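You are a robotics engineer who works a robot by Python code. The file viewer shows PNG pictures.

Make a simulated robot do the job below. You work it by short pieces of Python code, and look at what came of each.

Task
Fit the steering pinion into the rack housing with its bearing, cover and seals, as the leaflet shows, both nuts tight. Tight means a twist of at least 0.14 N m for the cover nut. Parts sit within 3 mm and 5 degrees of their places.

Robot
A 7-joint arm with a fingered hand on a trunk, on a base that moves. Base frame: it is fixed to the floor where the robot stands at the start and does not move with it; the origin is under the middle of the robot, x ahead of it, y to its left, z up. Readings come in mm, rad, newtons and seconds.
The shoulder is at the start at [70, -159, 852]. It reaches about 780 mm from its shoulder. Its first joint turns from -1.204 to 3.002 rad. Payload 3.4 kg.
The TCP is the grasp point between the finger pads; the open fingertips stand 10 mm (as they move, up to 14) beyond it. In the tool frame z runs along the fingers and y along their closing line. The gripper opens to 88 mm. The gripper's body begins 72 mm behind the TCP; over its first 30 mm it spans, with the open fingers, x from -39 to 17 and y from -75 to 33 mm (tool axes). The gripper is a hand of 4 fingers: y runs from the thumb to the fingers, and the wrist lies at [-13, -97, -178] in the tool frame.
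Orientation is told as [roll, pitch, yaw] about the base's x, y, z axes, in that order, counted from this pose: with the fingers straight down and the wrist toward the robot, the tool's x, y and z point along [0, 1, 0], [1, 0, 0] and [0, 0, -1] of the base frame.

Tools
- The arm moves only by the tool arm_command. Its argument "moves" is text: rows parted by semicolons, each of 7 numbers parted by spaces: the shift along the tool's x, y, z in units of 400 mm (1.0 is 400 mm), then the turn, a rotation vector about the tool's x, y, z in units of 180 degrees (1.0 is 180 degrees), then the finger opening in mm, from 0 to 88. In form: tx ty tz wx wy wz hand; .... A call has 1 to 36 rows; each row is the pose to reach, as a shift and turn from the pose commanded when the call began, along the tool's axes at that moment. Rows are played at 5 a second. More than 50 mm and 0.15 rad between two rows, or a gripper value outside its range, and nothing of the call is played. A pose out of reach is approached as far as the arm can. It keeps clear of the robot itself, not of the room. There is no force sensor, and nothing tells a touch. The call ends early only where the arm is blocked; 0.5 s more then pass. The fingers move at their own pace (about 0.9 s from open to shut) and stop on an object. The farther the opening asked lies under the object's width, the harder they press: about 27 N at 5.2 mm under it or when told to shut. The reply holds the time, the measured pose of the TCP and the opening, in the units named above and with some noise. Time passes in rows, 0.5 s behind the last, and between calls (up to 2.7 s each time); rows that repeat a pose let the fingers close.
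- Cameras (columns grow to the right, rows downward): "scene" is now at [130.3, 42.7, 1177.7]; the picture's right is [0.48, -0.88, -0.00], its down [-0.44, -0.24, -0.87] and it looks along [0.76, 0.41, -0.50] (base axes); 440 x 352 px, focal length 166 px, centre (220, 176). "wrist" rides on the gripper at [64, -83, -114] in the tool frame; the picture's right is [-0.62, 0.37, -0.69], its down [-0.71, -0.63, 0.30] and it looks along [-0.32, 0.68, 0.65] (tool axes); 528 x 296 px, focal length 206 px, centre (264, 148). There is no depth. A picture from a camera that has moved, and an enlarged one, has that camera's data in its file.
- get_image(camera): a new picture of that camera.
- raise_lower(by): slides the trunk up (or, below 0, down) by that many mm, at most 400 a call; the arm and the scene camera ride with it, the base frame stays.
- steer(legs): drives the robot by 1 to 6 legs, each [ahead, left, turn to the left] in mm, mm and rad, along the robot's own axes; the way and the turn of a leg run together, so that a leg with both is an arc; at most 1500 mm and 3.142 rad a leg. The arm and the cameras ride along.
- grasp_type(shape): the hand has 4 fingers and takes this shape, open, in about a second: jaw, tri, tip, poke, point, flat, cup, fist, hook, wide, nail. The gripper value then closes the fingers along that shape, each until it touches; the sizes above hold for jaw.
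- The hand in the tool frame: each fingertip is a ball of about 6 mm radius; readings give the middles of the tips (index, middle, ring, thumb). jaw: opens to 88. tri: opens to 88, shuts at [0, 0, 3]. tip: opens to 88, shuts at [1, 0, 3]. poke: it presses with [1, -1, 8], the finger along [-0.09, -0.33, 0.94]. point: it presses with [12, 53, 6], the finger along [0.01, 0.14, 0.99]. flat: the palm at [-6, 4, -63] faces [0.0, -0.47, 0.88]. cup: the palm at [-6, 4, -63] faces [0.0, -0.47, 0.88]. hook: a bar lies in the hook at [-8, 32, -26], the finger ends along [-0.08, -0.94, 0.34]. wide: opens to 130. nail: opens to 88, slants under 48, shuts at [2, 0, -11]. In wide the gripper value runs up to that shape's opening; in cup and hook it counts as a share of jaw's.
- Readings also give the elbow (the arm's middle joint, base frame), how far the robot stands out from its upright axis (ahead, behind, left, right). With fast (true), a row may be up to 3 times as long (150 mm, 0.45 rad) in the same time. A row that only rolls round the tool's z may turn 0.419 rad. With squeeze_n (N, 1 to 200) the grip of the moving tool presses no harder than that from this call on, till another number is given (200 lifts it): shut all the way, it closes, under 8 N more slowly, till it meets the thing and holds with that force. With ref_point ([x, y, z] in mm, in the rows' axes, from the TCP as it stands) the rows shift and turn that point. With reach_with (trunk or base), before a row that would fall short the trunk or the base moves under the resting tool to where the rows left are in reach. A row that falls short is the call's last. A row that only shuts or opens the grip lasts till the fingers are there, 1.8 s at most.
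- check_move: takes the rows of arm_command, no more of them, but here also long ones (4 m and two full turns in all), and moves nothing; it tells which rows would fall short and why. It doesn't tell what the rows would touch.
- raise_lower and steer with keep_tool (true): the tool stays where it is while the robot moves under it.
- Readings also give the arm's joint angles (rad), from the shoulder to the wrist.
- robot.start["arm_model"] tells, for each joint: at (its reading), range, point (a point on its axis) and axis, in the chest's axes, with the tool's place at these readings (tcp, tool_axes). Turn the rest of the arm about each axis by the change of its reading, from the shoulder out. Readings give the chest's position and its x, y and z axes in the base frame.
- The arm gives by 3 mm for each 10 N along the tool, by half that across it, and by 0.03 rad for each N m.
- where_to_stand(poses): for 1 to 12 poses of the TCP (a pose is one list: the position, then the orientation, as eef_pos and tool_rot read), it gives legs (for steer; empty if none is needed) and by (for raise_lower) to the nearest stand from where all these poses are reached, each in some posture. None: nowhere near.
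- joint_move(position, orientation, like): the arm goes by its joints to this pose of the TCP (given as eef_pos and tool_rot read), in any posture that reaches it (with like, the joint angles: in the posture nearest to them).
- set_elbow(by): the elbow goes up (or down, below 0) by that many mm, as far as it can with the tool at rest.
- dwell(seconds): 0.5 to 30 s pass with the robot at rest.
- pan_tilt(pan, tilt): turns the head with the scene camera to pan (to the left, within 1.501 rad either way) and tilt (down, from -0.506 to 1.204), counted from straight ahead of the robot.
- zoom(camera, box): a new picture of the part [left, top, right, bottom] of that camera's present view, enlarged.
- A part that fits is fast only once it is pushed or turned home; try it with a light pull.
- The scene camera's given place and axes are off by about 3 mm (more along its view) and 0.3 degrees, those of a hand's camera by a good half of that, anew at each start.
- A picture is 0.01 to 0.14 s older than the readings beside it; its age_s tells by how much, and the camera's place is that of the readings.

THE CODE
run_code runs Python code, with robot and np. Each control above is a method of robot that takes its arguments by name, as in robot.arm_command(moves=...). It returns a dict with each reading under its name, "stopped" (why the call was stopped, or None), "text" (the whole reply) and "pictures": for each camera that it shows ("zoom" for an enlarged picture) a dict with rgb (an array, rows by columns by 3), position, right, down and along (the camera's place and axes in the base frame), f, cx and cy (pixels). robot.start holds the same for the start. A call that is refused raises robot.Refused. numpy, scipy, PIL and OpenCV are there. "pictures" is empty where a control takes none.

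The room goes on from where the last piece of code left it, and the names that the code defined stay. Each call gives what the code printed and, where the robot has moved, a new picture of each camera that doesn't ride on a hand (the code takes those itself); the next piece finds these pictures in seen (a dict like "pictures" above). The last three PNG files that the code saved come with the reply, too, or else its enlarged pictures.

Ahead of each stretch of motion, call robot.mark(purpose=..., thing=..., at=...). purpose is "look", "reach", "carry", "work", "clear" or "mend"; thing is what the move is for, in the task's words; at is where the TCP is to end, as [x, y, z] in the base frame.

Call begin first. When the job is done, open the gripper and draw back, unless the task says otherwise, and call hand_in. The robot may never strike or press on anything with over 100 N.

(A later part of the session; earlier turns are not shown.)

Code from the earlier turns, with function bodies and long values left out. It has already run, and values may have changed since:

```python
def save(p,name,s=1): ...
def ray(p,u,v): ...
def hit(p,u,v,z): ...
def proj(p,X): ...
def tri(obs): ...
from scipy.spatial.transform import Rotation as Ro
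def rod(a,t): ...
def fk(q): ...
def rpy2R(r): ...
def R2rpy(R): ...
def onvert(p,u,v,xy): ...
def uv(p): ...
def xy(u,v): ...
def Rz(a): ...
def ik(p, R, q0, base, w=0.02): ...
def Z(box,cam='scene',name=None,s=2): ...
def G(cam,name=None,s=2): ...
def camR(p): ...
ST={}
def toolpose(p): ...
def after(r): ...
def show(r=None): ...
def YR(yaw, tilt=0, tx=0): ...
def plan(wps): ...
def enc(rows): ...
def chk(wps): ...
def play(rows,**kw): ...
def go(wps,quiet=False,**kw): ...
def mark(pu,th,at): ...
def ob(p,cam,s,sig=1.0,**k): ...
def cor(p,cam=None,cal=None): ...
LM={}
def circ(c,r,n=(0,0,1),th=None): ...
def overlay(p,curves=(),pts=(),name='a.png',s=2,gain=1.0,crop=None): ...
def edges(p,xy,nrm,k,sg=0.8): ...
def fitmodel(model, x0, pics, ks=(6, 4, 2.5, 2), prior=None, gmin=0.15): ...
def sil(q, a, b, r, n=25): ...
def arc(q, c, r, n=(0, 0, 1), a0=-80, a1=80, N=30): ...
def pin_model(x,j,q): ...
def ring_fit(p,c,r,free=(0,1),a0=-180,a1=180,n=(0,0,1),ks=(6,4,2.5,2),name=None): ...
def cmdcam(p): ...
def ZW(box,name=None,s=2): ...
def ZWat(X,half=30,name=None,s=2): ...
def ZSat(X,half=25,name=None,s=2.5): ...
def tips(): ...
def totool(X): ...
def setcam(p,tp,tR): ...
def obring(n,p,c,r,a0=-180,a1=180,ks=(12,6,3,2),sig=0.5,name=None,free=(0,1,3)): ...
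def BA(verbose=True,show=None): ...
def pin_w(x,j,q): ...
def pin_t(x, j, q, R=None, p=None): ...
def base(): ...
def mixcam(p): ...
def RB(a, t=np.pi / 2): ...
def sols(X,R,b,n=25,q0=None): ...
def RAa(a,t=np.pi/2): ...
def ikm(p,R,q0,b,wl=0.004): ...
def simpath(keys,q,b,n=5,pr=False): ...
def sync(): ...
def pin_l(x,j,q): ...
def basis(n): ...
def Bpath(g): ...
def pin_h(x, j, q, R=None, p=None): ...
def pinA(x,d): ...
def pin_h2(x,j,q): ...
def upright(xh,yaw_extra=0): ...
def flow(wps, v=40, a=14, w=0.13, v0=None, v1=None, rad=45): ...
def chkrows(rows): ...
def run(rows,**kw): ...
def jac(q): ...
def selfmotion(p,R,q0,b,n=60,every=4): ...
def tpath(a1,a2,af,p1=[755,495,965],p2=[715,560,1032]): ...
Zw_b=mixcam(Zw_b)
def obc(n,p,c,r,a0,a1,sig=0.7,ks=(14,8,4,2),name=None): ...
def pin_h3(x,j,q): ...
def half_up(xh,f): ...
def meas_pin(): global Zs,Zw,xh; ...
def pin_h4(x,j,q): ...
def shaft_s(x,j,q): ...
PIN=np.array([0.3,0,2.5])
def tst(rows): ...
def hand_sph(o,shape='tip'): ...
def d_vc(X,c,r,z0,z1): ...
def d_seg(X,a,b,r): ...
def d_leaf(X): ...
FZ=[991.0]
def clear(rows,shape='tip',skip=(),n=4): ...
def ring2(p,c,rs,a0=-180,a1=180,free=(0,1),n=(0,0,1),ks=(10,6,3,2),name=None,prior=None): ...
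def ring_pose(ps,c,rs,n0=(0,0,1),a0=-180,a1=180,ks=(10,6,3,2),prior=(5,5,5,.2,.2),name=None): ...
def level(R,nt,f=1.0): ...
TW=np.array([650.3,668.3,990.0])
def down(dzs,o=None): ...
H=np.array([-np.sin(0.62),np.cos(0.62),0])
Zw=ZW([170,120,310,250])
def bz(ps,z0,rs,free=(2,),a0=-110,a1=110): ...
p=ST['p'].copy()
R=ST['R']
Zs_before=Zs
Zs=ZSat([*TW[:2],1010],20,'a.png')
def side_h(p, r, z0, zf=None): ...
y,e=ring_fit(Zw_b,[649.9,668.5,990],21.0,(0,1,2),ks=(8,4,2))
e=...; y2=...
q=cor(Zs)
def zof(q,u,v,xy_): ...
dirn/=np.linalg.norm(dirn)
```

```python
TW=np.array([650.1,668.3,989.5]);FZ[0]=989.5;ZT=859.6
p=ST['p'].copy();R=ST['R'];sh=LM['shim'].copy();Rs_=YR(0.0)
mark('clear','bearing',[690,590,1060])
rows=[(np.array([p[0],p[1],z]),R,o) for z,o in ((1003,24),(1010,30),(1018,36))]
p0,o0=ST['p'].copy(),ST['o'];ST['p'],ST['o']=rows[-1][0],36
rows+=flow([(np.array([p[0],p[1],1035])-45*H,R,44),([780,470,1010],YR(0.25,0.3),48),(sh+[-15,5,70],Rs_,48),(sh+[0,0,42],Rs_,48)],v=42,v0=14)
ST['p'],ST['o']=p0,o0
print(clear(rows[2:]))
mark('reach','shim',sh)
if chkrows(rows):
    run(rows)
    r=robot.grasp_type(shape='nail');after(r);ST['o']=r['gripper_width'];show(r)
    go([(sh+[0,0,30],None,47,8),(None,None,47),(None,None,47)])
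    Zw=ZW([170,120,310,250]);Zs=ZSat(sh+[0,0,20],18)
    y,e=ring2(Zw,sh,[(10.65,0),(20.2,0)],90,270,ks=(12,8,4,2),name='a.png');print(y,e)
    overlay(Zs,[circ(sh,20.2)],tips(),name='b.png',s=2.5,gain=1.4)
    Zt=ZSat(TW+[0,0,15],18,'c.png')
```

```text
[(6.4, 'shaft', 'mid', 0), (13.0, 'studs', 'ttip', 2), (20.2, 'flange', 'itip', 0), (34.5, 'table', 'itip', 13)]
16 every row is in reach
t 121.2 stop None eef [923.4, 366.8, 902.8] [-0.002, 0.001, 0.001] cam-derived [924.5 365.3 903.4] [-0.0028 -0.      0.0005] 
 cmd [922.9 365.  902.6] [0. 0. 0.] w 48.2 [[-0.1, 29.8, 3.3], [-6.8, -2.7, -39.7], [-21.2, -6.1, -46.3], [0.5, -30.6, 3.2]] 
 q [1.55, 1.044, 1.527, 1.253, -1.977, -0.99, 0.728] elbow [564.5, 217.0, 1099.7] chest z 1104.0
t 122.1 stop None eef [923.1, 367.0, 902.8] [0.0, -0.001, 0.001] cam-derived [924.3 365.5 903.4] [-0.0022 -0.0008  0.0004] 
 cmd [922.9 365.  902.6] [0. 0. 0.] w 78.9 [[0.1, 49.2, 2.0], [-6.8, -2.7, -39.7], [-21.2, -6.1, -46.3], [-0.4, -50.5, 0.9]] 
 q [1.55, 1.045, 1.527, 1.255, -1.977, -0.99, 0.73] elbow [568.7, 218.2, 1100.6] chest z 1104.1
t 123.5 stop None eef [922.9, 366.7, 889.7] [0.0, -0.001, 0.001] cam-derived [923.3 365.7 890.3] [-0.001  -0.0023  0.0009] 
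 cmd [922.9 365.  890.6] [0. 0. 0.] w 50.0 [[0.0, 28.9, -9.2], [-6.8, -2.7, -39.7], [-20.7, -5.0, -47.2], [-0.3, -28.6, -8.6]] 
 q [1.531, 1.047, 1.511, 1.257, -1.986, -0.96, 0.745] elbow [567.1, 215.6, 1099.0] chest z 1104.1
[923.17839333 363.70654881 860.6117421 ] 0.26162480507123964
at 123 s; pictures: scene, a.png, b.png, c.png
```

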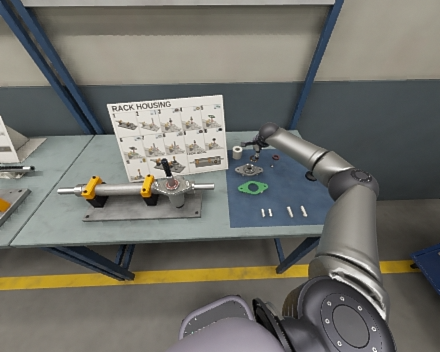

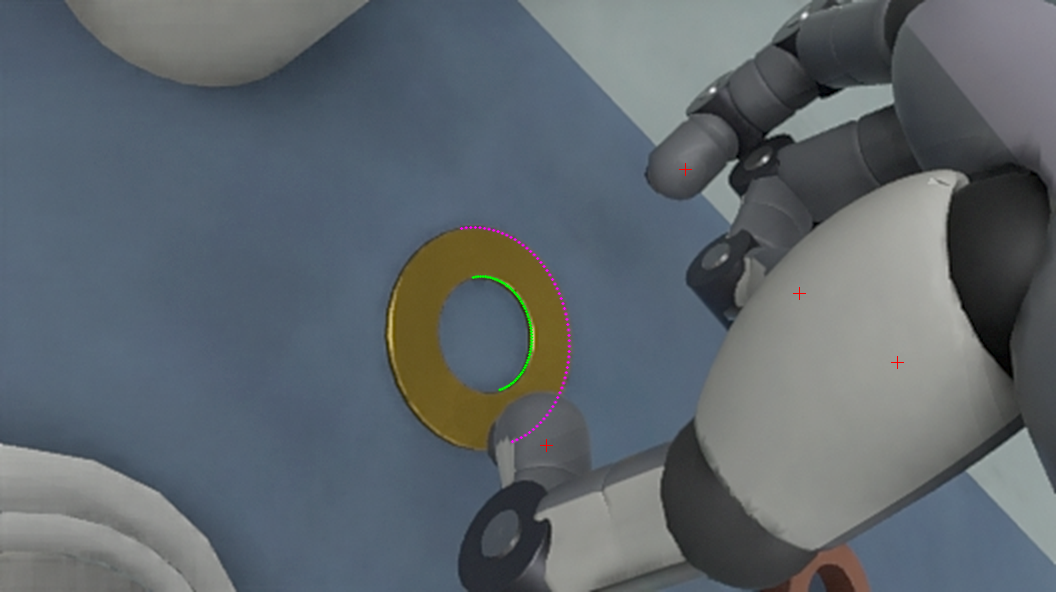

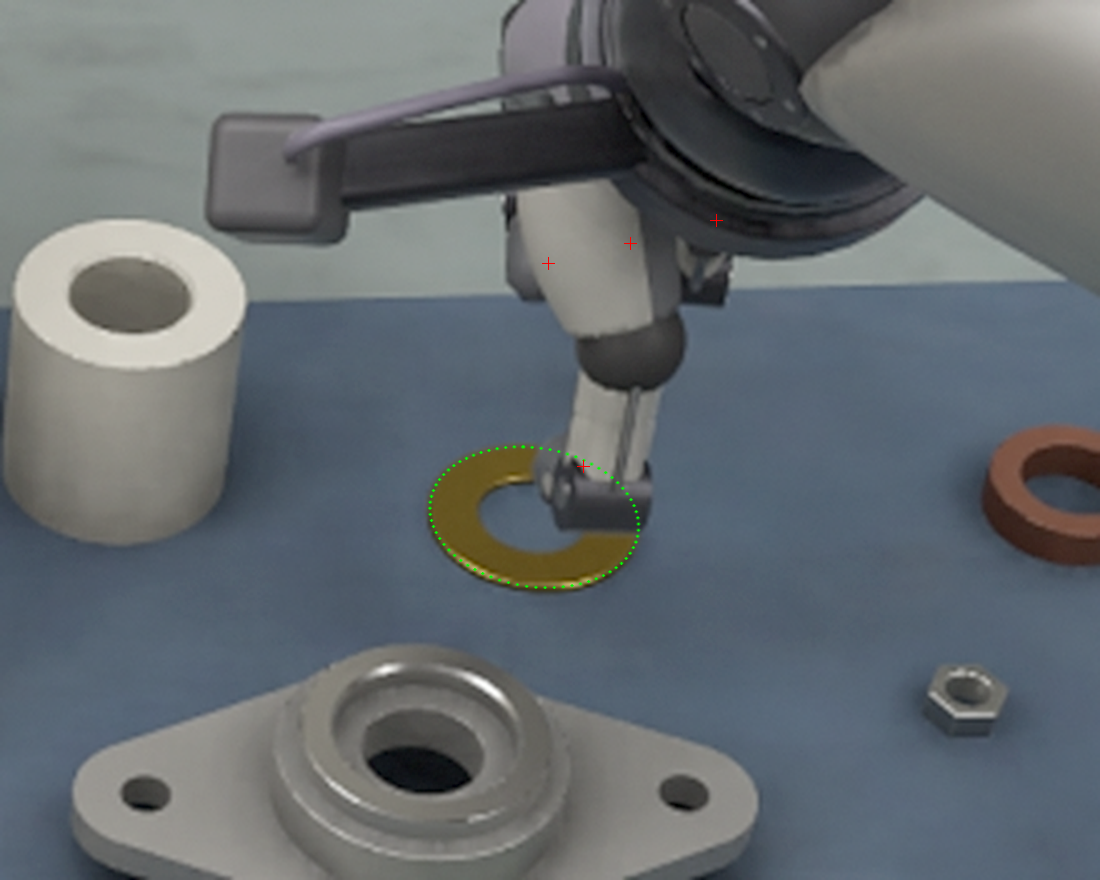

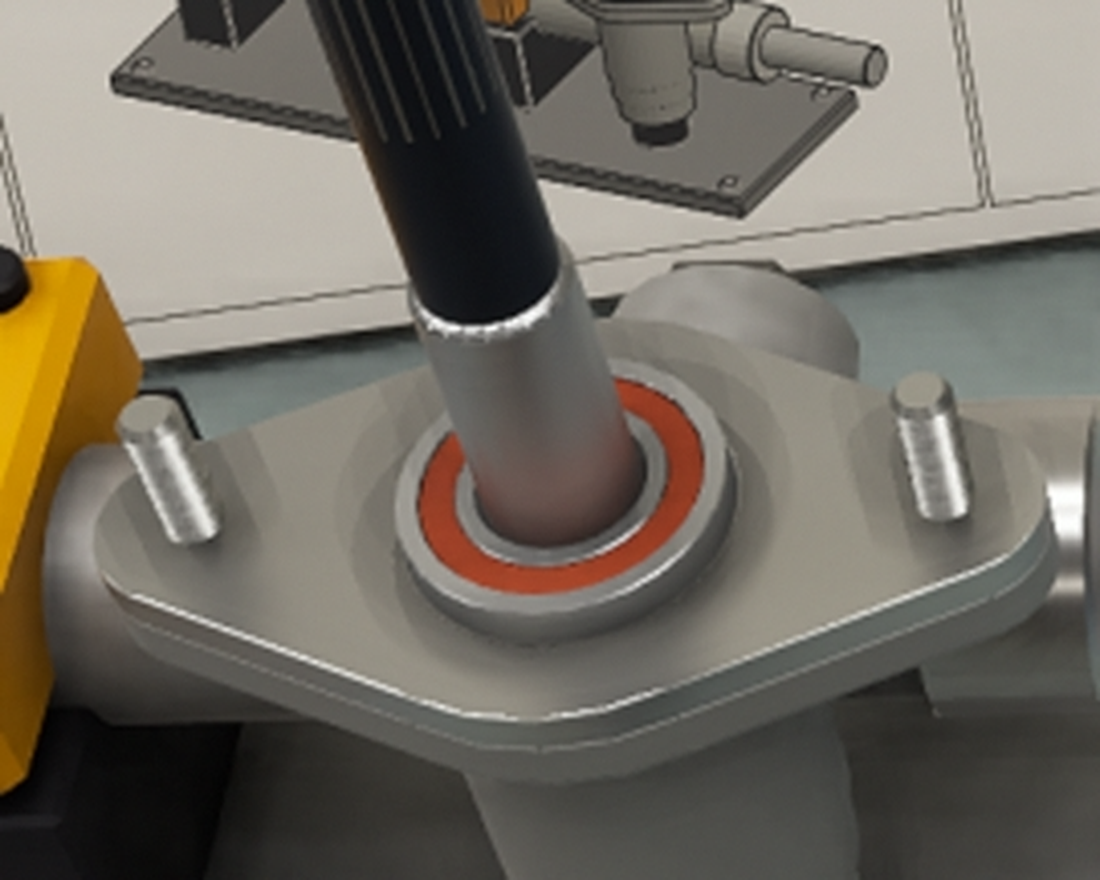

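```python
g=np.array([y[0],y[1]-0.3,ZT-4.8]);R=ST['R']
rows=[(np.array([g[0],g[1],z]),R,47) for z in (878,868,861,857,g[2],g[2])]+[(g,R,0)]
run(rows,squeeze_n=5)
Zw=ZW([190,120,320,230],'a.png')
r=robot.dwell(seconds=0.8);after(r);show(r)
Zw=ZW([190,120,320,230],'b.png');Zs=ZSat(sh+[0,0,10],14,'c.png')
```

```text
t 125.7 stop None eef [924.2, 363.4, 856.1] [0.001, -0.002, 0.0] cam-derived [922.6 362.9 856. ] [-0.0007 -0.0037  0.0004] 
 cmd [923.2 363.4 854.8] [0. 0. 0.] w 35.2 [[1.2, 22.3, -11.7], [-6.8, -2.7, -39.7], [-21.0, -6.1, -47.1], [0.8, -25.9, -11.7]] 
 q [1.478, 1.031, 1.473, 1.223, -2.002, -0.871, 0.775] elbow [567.3, 221.1, 1083.5] chest z 1104.1
t 126.5 stop None eef [923.8, 363.3, 856.2] [0.001, -0.004, 0.0] cam-derived [922.3 362.8 856. ] [-0.001  -0.0043  0.0002] 
 cmd [923.2 363.4 854.8] [0. 0. 0.] w 34.5 [[1.5, 22.4, -10.0], [-7.3, -2.5, -45.4], [-20.9, -4.6, -53.1], [0.7, -24.9, -11.5]] 
 q [1.478, 1.031, 1.473, 1.225, -2.002, -0.871, 0.777] elbow [567.3, 221.1, 1083.5] chest z 1104.3
at 127 s; pictures: scene, a.png, b.png, c.png
```

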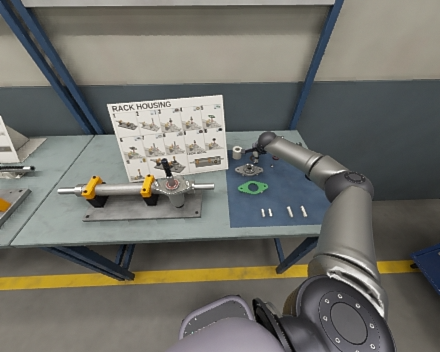

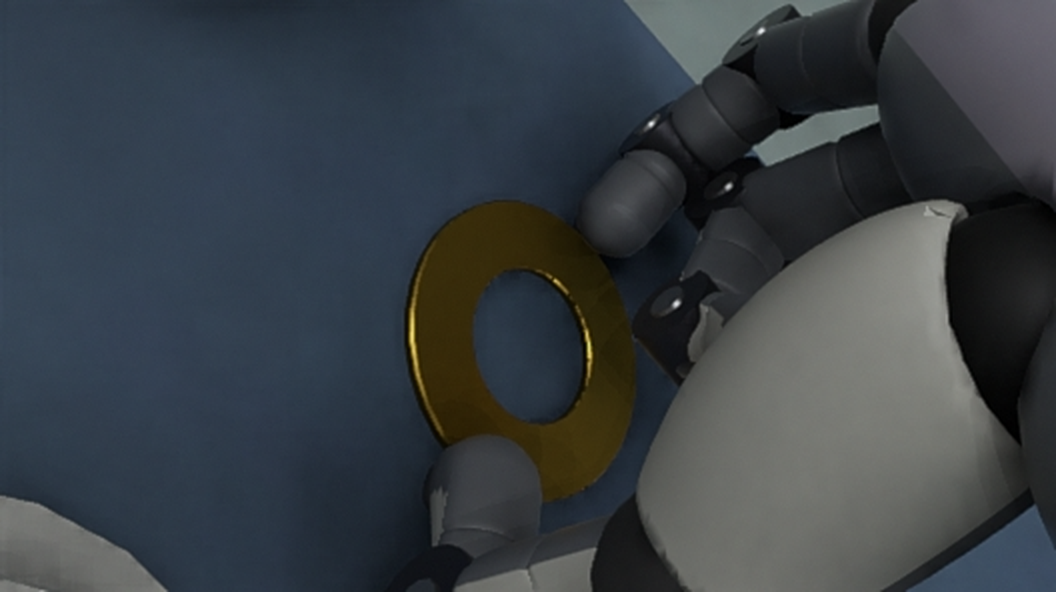

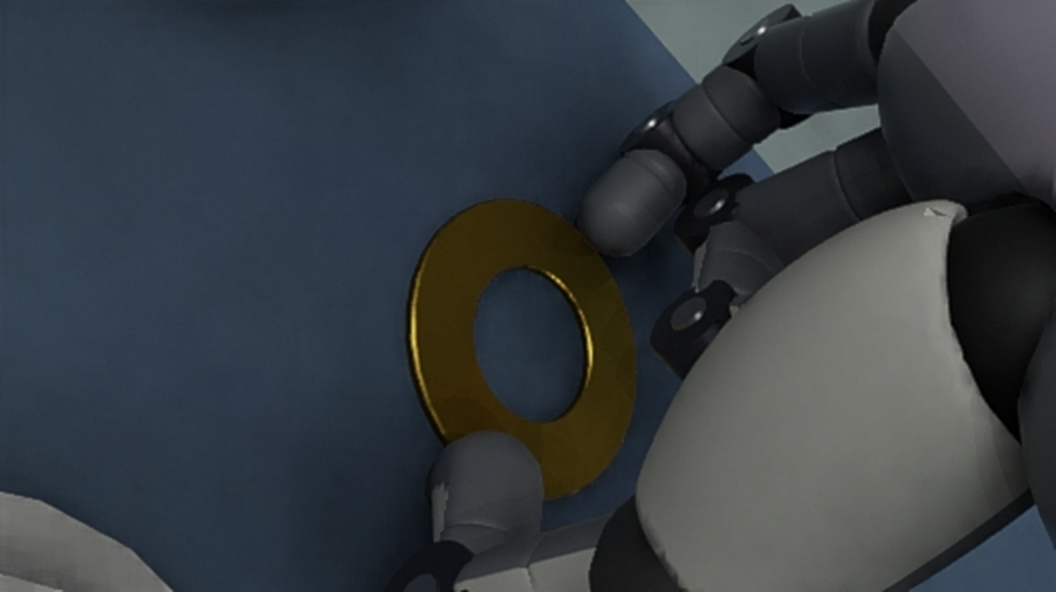

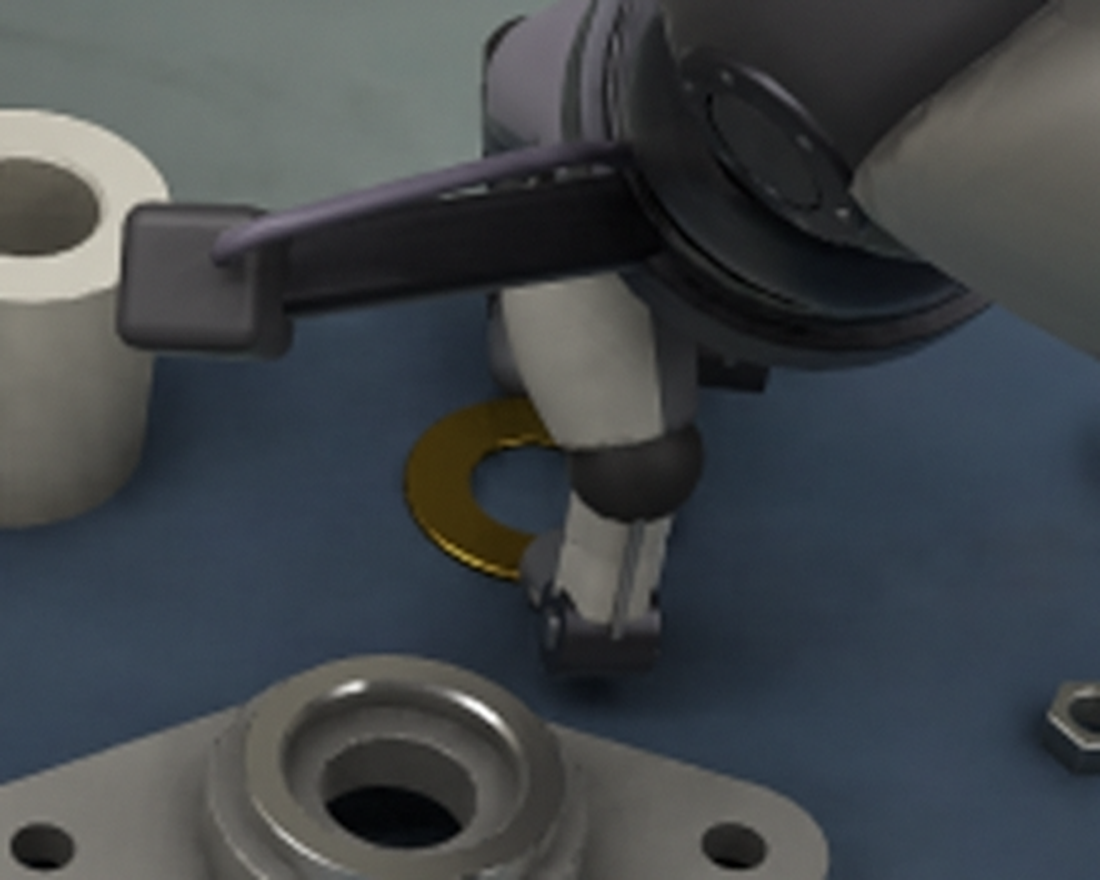

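```python
mark('carry','shim',[650,668,1075])
p=ST['p'].copy()
run([(p+[0,0,d],R,0) for d in (8,16,24,32)])
Zw=ZW([190,120,320,230]);Zs=ZSat(ST['p'],16,'b.png')
rsS=[(10.65,0),(20.2,0)]
c_,n,e=ring_pose([Zw],ST['p']+R@[1,-1,-4.5],rsS,(0,0,1),ks=(10,6,3,2),prior=(3,3,1.5,.1,.1),name='a.png');print(c_.round(2),n.round(3),e,totool(c_))
```

```text
t 127.9 stop None eef [922.5, 363.4, 886.5] [0.001, 0.0, 0.0] cam-derived [921.8 363.2 887.5] [-0.0005 -0.001   0.0006] 
 cmd [923.2 363.4 886.8] [0. 0. 0.] w 33.4 [[1.5, 22.4, -10.0], [-7.8, -3.1, -46.8], [-21.1, -5.4, -53.0], [0.7, -24.9, -11.5]] 
 q [1.548, 1.047, 1.475, 1.25, -1.972, -0.939, 0.745] elbow [566.6, 214.6, 1099.3] chest z 1105.6
[922.53 365.22 891.97] [0.018 0.011 1.   ] 0.22572627490642236 [ 1.80978504 -0.6450012  -5.17340519]
at 128 s; pictures: scene, b.png, a.png
```

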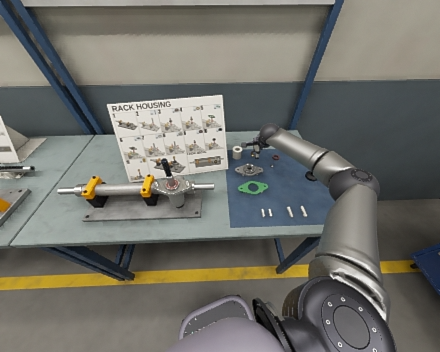

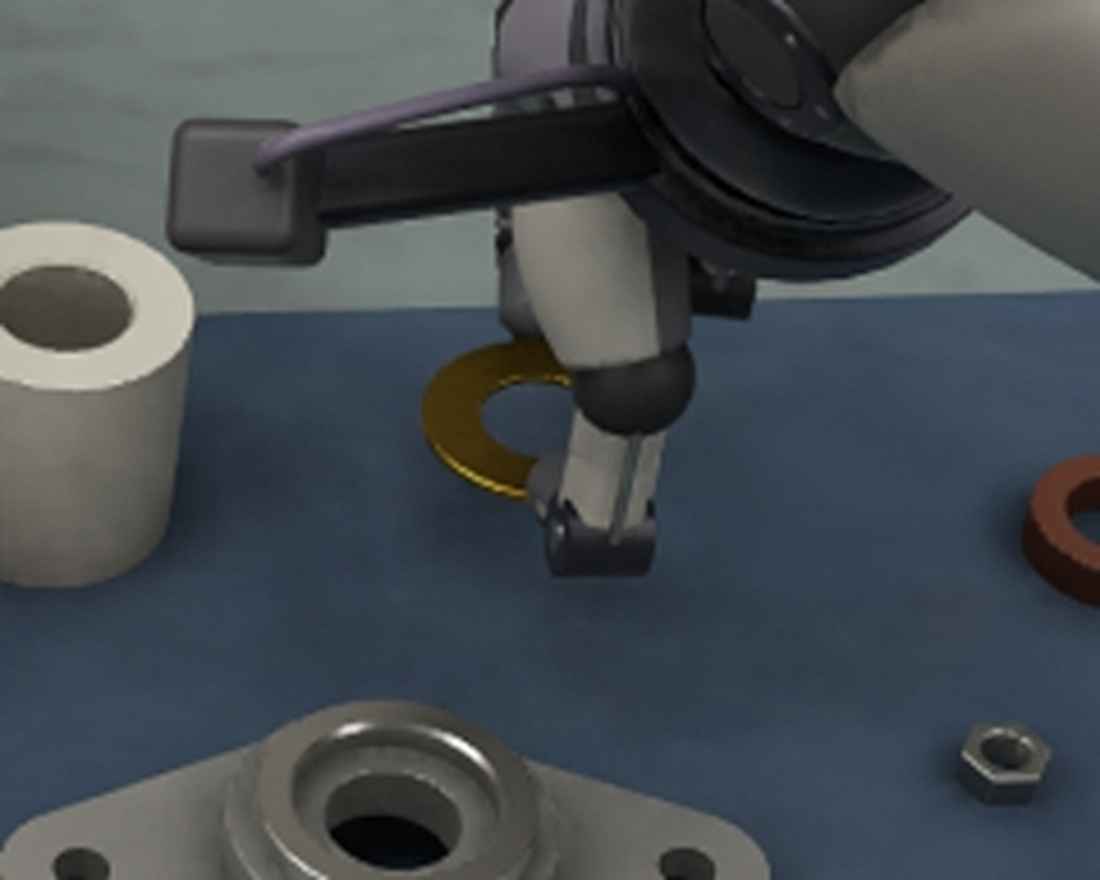

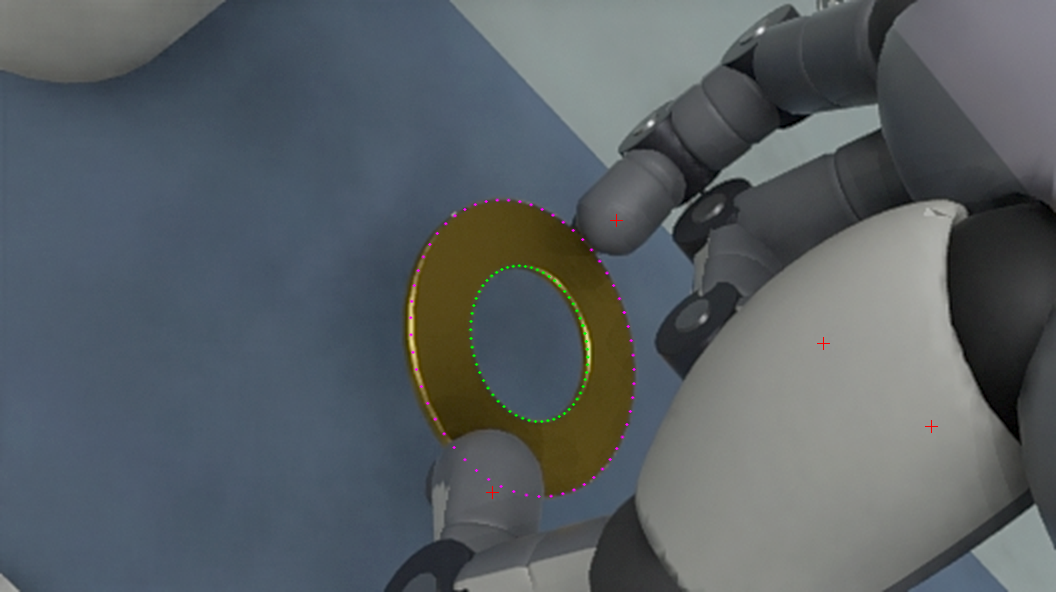

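```python
ct=totool(c_)+[-0.3,0.3,0.4];nt=np.array([0,0,-1.])
Rt_=YR(0.6)
wp=[([900,380,950],YR(0.05),0),([740,540,1110],YR(0.4),0),(np.array([657,657,1120])-Rt_@ct,Rt_,0),(np.array([*TW[:2],1105])-Rt_@ct,Rt_,0)]
rows=flow(wp,v=32,a=6,w=0.1,v0=10)
print(clear(rows,'nail'))
if chkrows(rows):
    run(rows)
    Zw=ZW([170,125,310,260]);Zs=ZSat([*TW[:2],1090],24,'b.png')
    c_,n,e=ring_pose([Zw],ST['p']+ST['R']@ct,rsS,(0,0,1),ks=(6,3,2),prior=(3,3,1,.1,.1));print(c_.round(2),n.round(3),e,totool(c_)-ct)
    overlay(Zw,[circ(c_,20.2,n),circ([*TW[:2],1097.3],7.7),circ([*TW[:2],995.5],17.7)],[LM['sL'],LM['sR']],name='a.png',gain=1.4)
```

```text
[(-7.3, 'shaft', 'itip', 19), (27.1, 'table', 'itip', 0), (47.8, 'cover', 'tip_', 0), (49.2, 'holder', 'idip', 1)]
20 every row is in reach
t 132.4 stop None eef [651.2, 666.8, 1100.8] [0.0, 0.001, 0.6] cam-derived [ 649.4  667.7 1099.8] [-0.0012  0.0042  0.6002] 
 cmd [ 651.2  667.2 1100.2] [0.  0.  0.6] w 32.8 [[0.7, 22.3, -9.4], [-7.3, -2.5, -45.3], [-20.6, -5.2, -50.2], [0.7, -24.9, -11.5]] 
 q [1.934, 0.621, 1.724, 1.881, -1.738, -1.51, 1.061] elbow [593.8, 320.7, 1198.7] chest z 1105.6
[ 649.3   668.37 1104.92] [-0.007  0.025  1.   ] 0.2809187736371458 [ 0.50564265 -0.62124678  0.07619691]
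at 132 s; pictures: scene, b.png, a.png
```

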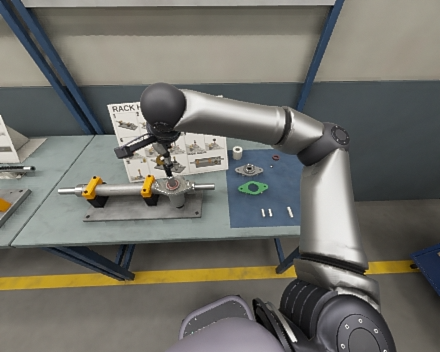

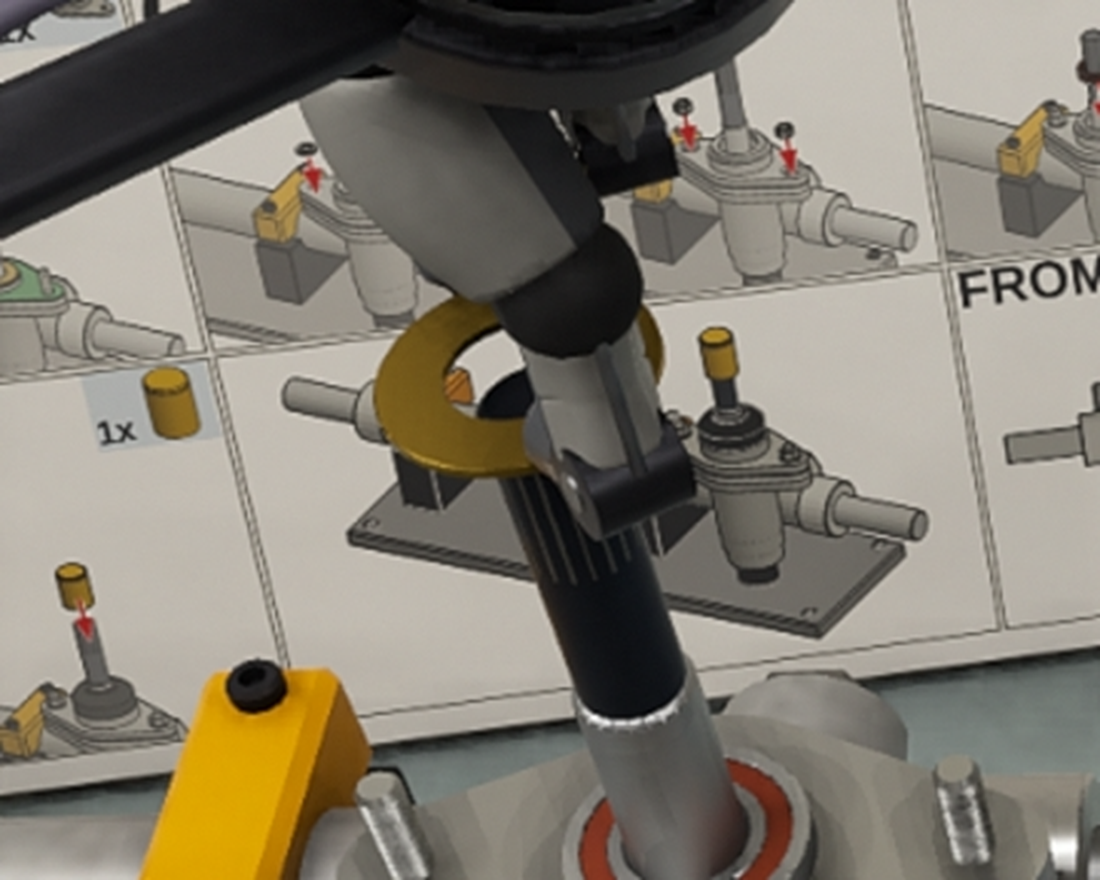

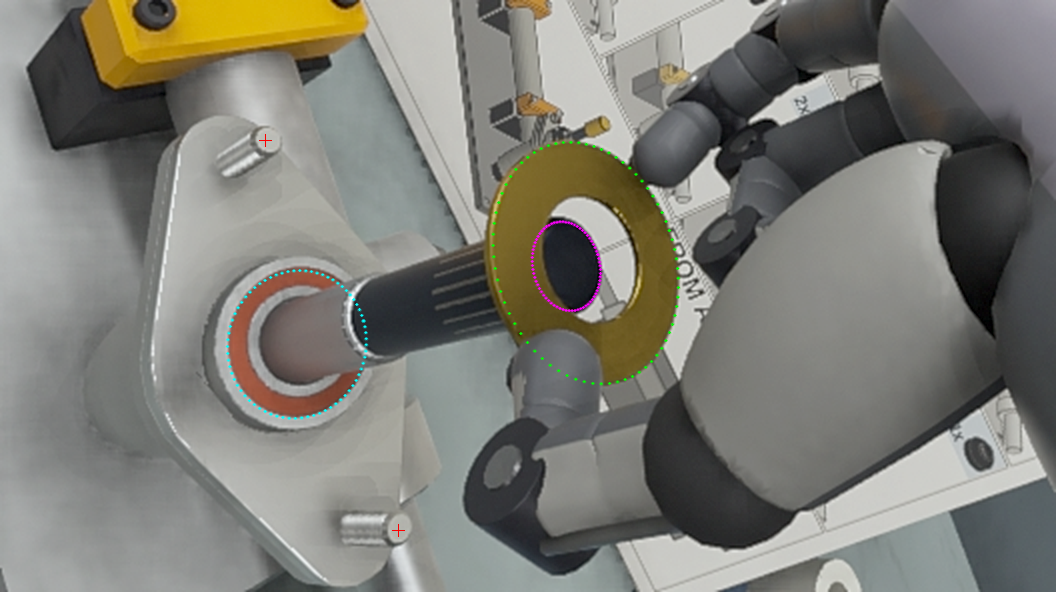

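```python
run(down([3,6,9,12,15,16.5]))
Zw=ZW([200,135,300,215]);Zs=ZSat([*TW[:2],1085],16)
c_,n,e=ring_pose([Zw],ST['p']+ST['R']@ct,[(10.65,0,-100,100),(20.2,0,-180,180)],(0,0,1),ks=(6,3,2),prior=(3,3,.5,.1,.1));print(c_.round(2),n.round(3),e,totool(c_)-ct)
def top_m(x,j,q): return [arc(q,[x[0],x[1],1097.6],7.7,(0,0,1),110,250)]+sil(q,[*x,1050],[*x,1068],8.45)
xs,e=fitmodel(top_m,TW[:2],[Zw],ks=(6,3,2));print('shaft',xs,e)
overlay(Zw,[circ(c_,20.2,n),circ(c_,10.65,n),circ([*xs,c_[2]],8.45)]+top_m(xs,0,cor(Zw)),name='a.png',gain=1.4);overlay(Zs,[circ(c_,20.2,n),circ([*xs,1097.6],7.7)],name='b.png',s=2.5,gain=1.4);
```

```text
t 133.9 stop None eef [651.6, 667.3, 1082.6] [0.0, 0.001, 0.6] cam-derived [ 650.6  665.9 1083.6] [-0.0018  0.003   0.6006] 
 cmd [ 651.2  667.2 1083.7] [0.  0.  0.6] w 32.8 [[0.7, 22.3, -9.4], [-7.3, -2.5, -45.3], [-20.6, -5.2, -50.2], [0.7, -24.9, -11.5]] 
 q [1.888, 0.634, 1.719, 1.92, -1.784, -1.496, 1.084] elbow [595.6, 320.3, 1188.5] chest z 1108.3
[ 649.16  668.4  1088.52] [-0.013  0.024  1.   ] 0.23091798547525869 [ 0.6066135  -0.71790567 -0.02197707]
shaft [651.12055484 668.31631762] 0.4527365659037994
at 134 s; pictures: scene, a.png, b.png
```

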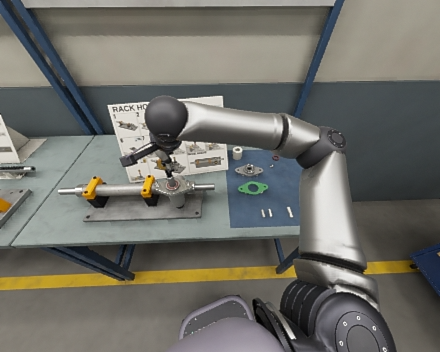

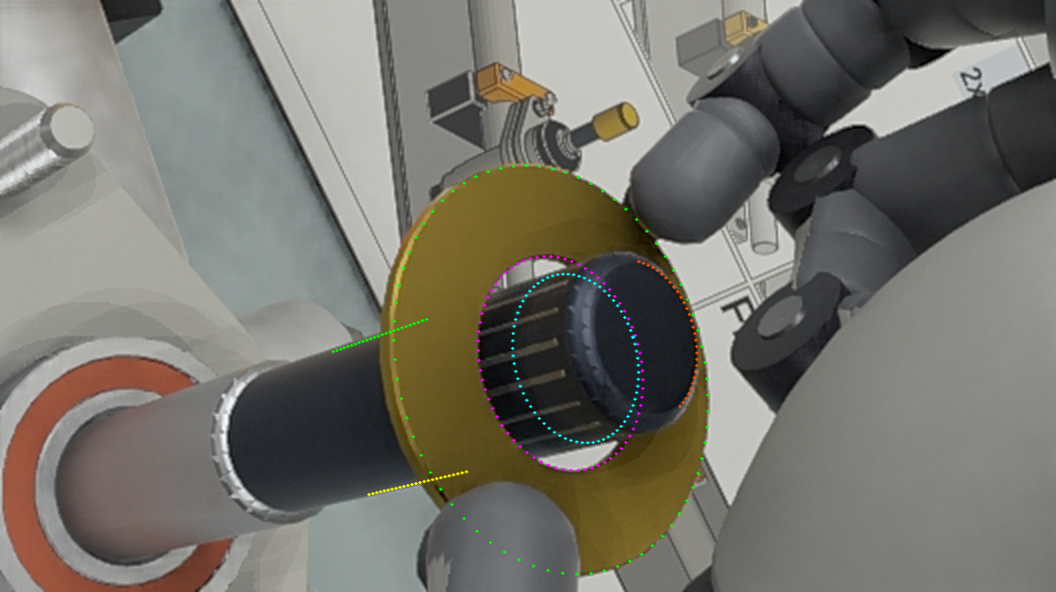

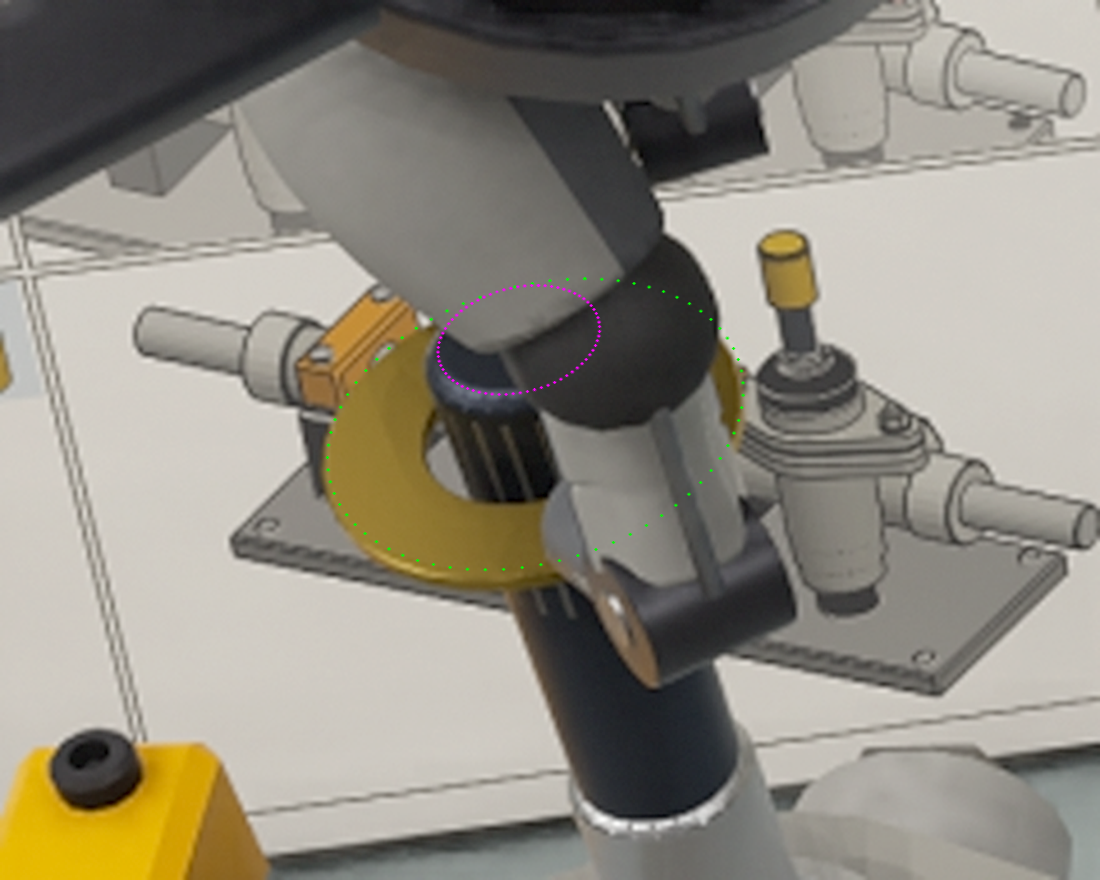

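```python
p=ST['p']+[1.3,-0.1,0];R=ST['R']
run([(p,R,0),(p,R,0),(p,R,0),(p,R,46)])
r=robot.dwell(seconds=0.5);after(r)
Zw=ZW([150,150,290,250],'a.png');Zs=ZSat([*TW[:2],1030],24,'b.png')
```

```text
t 135.6 stop None eef [652.7, 667.9, 1082.7] [0.0, 0.001, 0.6] cam-derived [ 651.6  666.3 1083.1] [-0.0027  0.0011  0.6016] 
 cmd [ 652.5  667.1 1083.7] [0.  0.  0.6] w 47.1 [[-0.3, 29.3, -10.5], [-7.1, -3.4, -39.1], [-21.0, -5.7, -47.2], [0.0, -30.1, -11.2]] 
 q [1.888, 0.632, 1.719, 1.913, -1.784, -1.494, 1.079] elbow [595.6, 320.3, 1188.5] chest z 1108.3
at 136 s; pictures: scene, a.png, b.png
```

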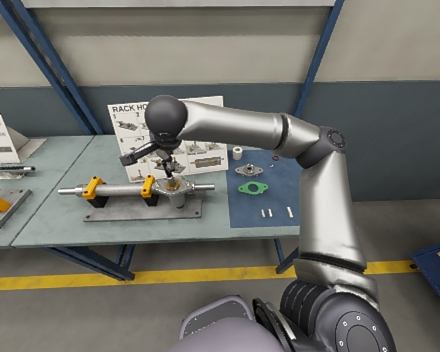

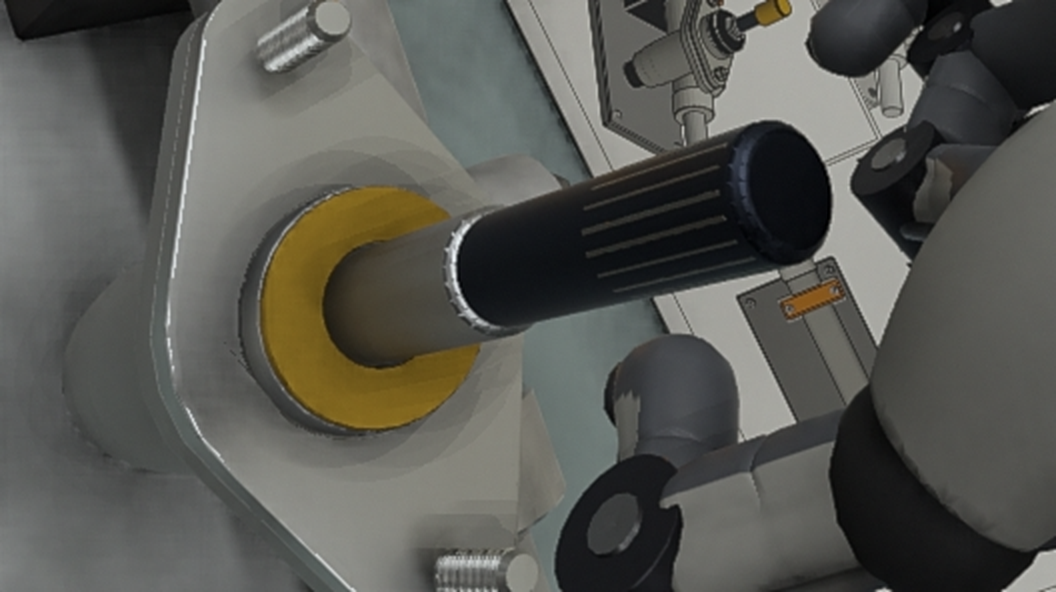

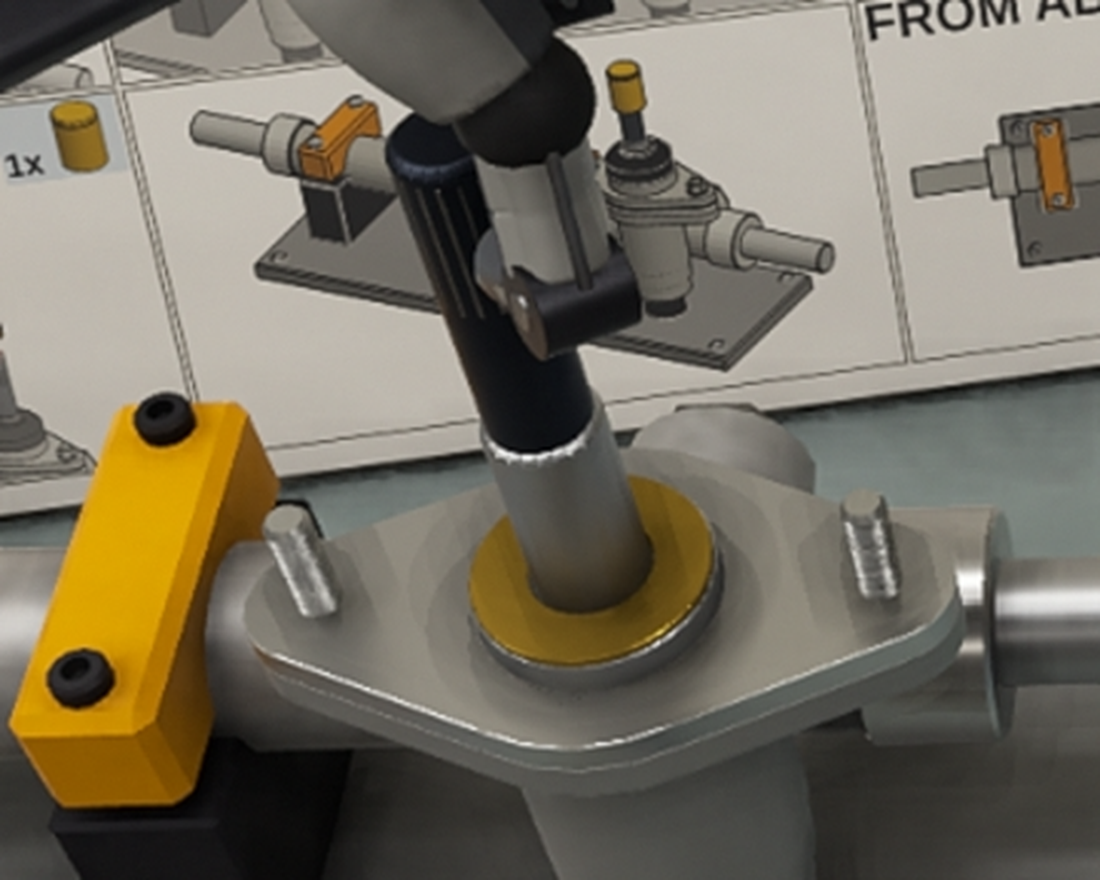

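```python
SL=LM['sL'][:2].copy();SR=LM['sR'][:2].copy();print(SL,SR,(SL+SR)/2,LM['gasL'],LM['gasR'])
ya=np.arctan2(*(SL-SR)[[1,0]])-np.pi/2;yg=np.arctan2(*(LM['gasL']-LM['gasR'])[[1,0]])-np.pi/2;print(ya,yg)
for th in (0.45,0.5,0.55,0.6):
    R=YR(ya,th);print(th,[clear([(np.array([*TW[:2],z])-R@PIN,R,62)],n=2,skip=('flange',)) for z in (1004,997)])
TG=0.52;Rg=YR(yg,TG);gc=(LM['gasL']+LM['gasR'])/2
print(clear([(gc-Rg@PIN,Rg,72)]))
mark('reach','gasket',gc)
p=ST['p'].copy()
rows=flow([(p+[3,-5,32],None,48),([715,530,1080],YR(0.4,0.2),60),(gc+[0,10,90]-Rg@PIN,Rg,72),(gc+[0,0,45]-Rg@PIN,Rg,72)],v=42)
print(clear(rows,'nail'))
if chkrows(rows):
    run(rows)
    r=robot.grasp_type(shape='tip');after(r);ST['o']=r['gripper_width'];show(r)
    Zw=ZW([110,110,350,296]);Zs=ZSat(gc+[0,0,20],26)
    overlay(Zw,[circ(LM['gasL'],4.5),circ(LM['gasR'],4.5),circ(gc,22)],tips(),name='a.png',gain=1.2);overlay(Zs,[circ(LM['gasL'],4.5),circ(LM['gasR'],4.5),circ(gc,22)],tips(),name='b.png',s=2.5,gain=1.2)
```

```text
[647.51758715 716.91315393] [653.54152248 620.50386854] [650.52955482 668.70851124] [734.52417902 436.58612545 869.31955575] [749.00535436 341.25592815 869.11054935]
0.06240181366597497 0.15075293335742246
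0.45 [[(3.0, 'shaft', 'mid', 0), (9.2, 'studs', 'ring', 0)], [(3.0, 'shaft', 'mid', 0), (4.9, 'studs', 'ring', 0)]]
0.5 [[(4.2, 'shaft', 'mid', 0), (7.4, 'studs', 'ring', 0)], [(3.0, 'studs', 'ring', 0), (4.2, 'shaft', 'mid', 0)]]
0.55 [[(5.4, 'shaft', 'mid', 0), (5.8, 'studs', 'ring', 0)], [(1.3, 'studs', 'ring', 0), (5.4, 'shaft', 'mid', 0)]]
0.6 [[(4.0, 'studs', 'ring', 0), (6.5, 'shaft', 'mid', 0)], [(-0.3, 'studs', 'ring', 0), (6.5, 'shaft', 'mid', 0)]]
[(3.6, 'table', 'itip', 0), (16.0, 'cover', 'iprox', 0), (106.7, 'leaflet', 'itip', 0), (128.2, 'holder', 'iprox', 0)]
[(13.7, 'shaft', 'ttip', 0), (30.9, 'cover', 'itip', 11), (48.6, 'table', 'itip', 11), (84.2, 'studs', 'ttip', 2)]
12 every row is in reach
t 139.8 stop None eef [739.9, 386.6, 915.5] [0.518, 0.001, 0.156] cam-derived [740.1 387.3 916.3] [0.5159 0.0002 0.1547] 
 cmd [742.  387.4 916.2] [0.52   0.     0.1508] w 71.2 [[-0.3, 42.0, 3.2], [-7.1, -3.4, -39.1], [-21.0, -5.7, -47.2], [-0.5, -42.6, 1.7]] 
 q [1.529, 1.703, 1.464, 2.056, -1.641, -0.635, 0.764] elbow [426.1, 104.1, 1105.1] chest z 1108.5
t 140.7 stop None eef [740.1, 386.6, 915.8] [0.518, 0.001, 0.156] cam-derived [740.3 387.3 916.5] [0.5159 0.     0.1548] 
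 cmd [742.  387.4 916.2] [0.52   0.     0.1508] w 88.1 [[0.3, 50.4, 1.8], [-7.1, -3.4, -39.1], [-21.0, -5.7, -47.2], [0.1, -49.9, 1.3]] 
 q [1.529, 1.702, 1.464, 2.056, -1.641, -0.635, 0.763] elbow [426.1, 104.1, 1105.1] chest z 1108.5
at 141 s; pictures: scene, a.png, b.png
```

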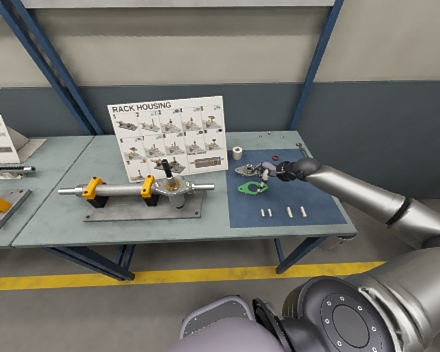

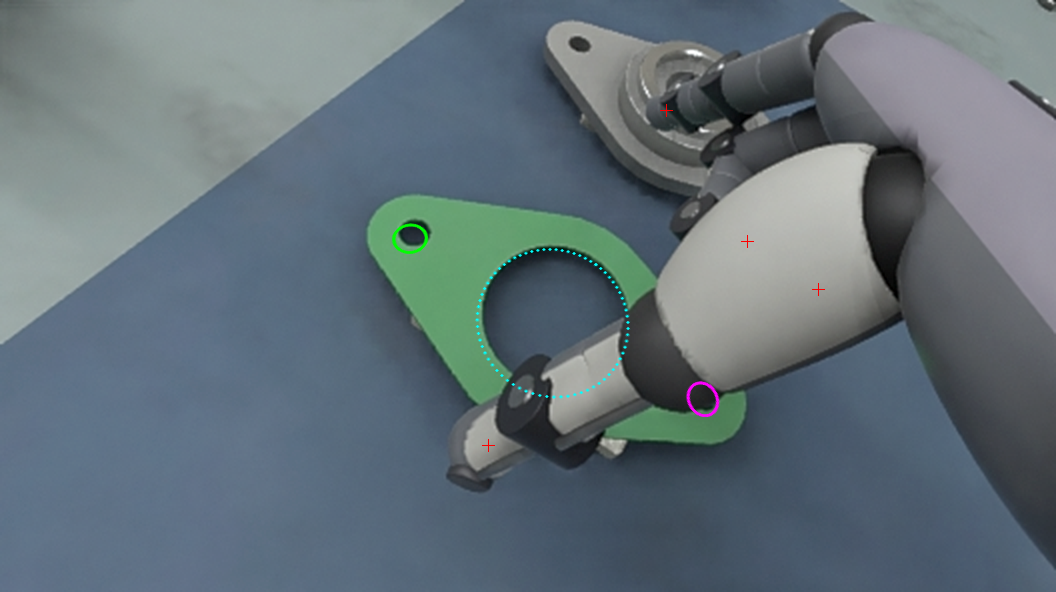

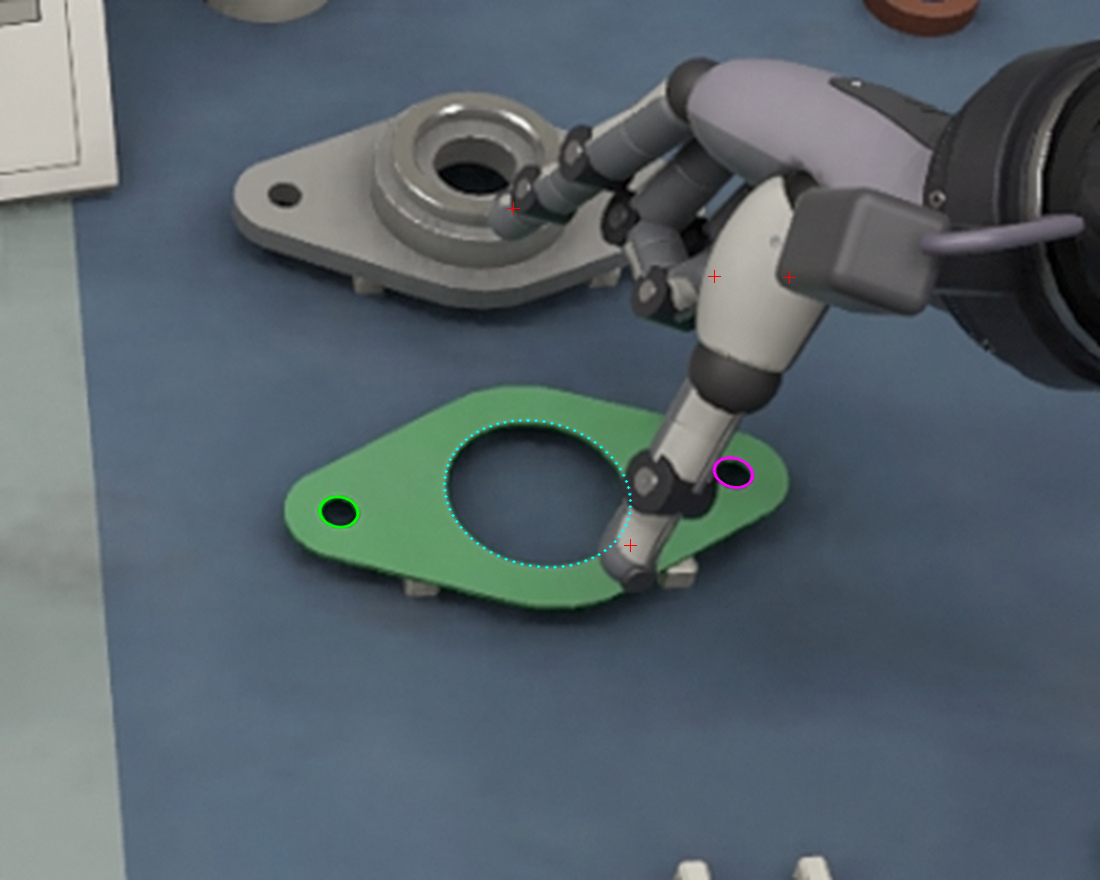

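```python
def plate(c,Rp,dims,parts):
    # Rp columns: short axis, long axis (to the left hole), normal
    R1,R2,L,rh,rc=dims;a=np.arcsin((R1-R2)/L);out=[]
    def cc(y0,r,t0,t1,N=30):
        t=np.linspace(t0,t1,N);return np.c_[r*np.cos(t),y0+r*np.sin(t),0*t]
    def ln(sx,sy): 
        t=np.linspace(.08,.92,30)[:,None];p=np.array([sx*R1*np.cos(a),sy*R1*np.sin(a),0]);q=np.array([sx*R2*np.cos(a),sy*(L+R2*np.sin(a)),0]);return p+(q-p)*t
    D={'hL':cc(L,rh,0,6.28),'hR':cc(-L,rh,0,6.28),'c':cc(0,rc,0,6.28,60),'cL':cc(0,rc,0,2.6,40),'eL':cc(L,R2,a,np.pi-a),'eR':cc(-L,R2,np.pi+a,2*np.pi-a),'fL':ln(1,1),'nL':ln(-1,1),'fR':ln(1,-1),'nR':ln(-1,-1)}
    return [np.array(c)+D[k]@Rp.T for k in parts]
def pm(parts):
    return lambda x,j,q:plate(x[:3],Ro.from_euler('xyz',[x[4],x[5],x[3]]).as_matrix(),DG,parts[j])
x,e=fitmodel(lambda x,j,q:plate([x[0],x[1],869.2],Rz(x[2]),[x[3],x[4],x[5],x[6],x[7]],['hL','hR','c','eL','eR','fL','nL','nR']),[*gc[:2],yg,32.5,12.5,48,4.5,22],[Zs],ks=(4,3,2));print(x.round(3),e)
DG=list(x[3:])
x,e=fitmodel(lambda x,j,q:plate(x[:3],Rz(x[3]),DG,['hL','cL','eL','fL','nL']),[*gc,yg],[Zw],ks=(6,4,3,2));print(x.round(3),e)
x2,e=fitmodel(lambda x,j,q:plate([*x[:2],869.0],Rz(x[2]),DG,['hL','cL','eL','fL','nL']),[*gc[:2],yg],[Zw],ks=(6,4,3,2));print(x2.round(3),e)
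overlay(Zw,plate(x[:3],Rz(x[3]),DG,['hL','hR','c','eL','eR','fL','nL','nR','fR']),name='a.png');
```

```text
[741.352 388.99    0.148  33.091  13.143  47.942   4.189  21.396] 0.22753099811410424
[743.741 389.573 868.798   0.141] 0.24032461898365914
[743.654 389.499   0.141] 0.24242200882591297
at 141 s; pictures: a.png
```

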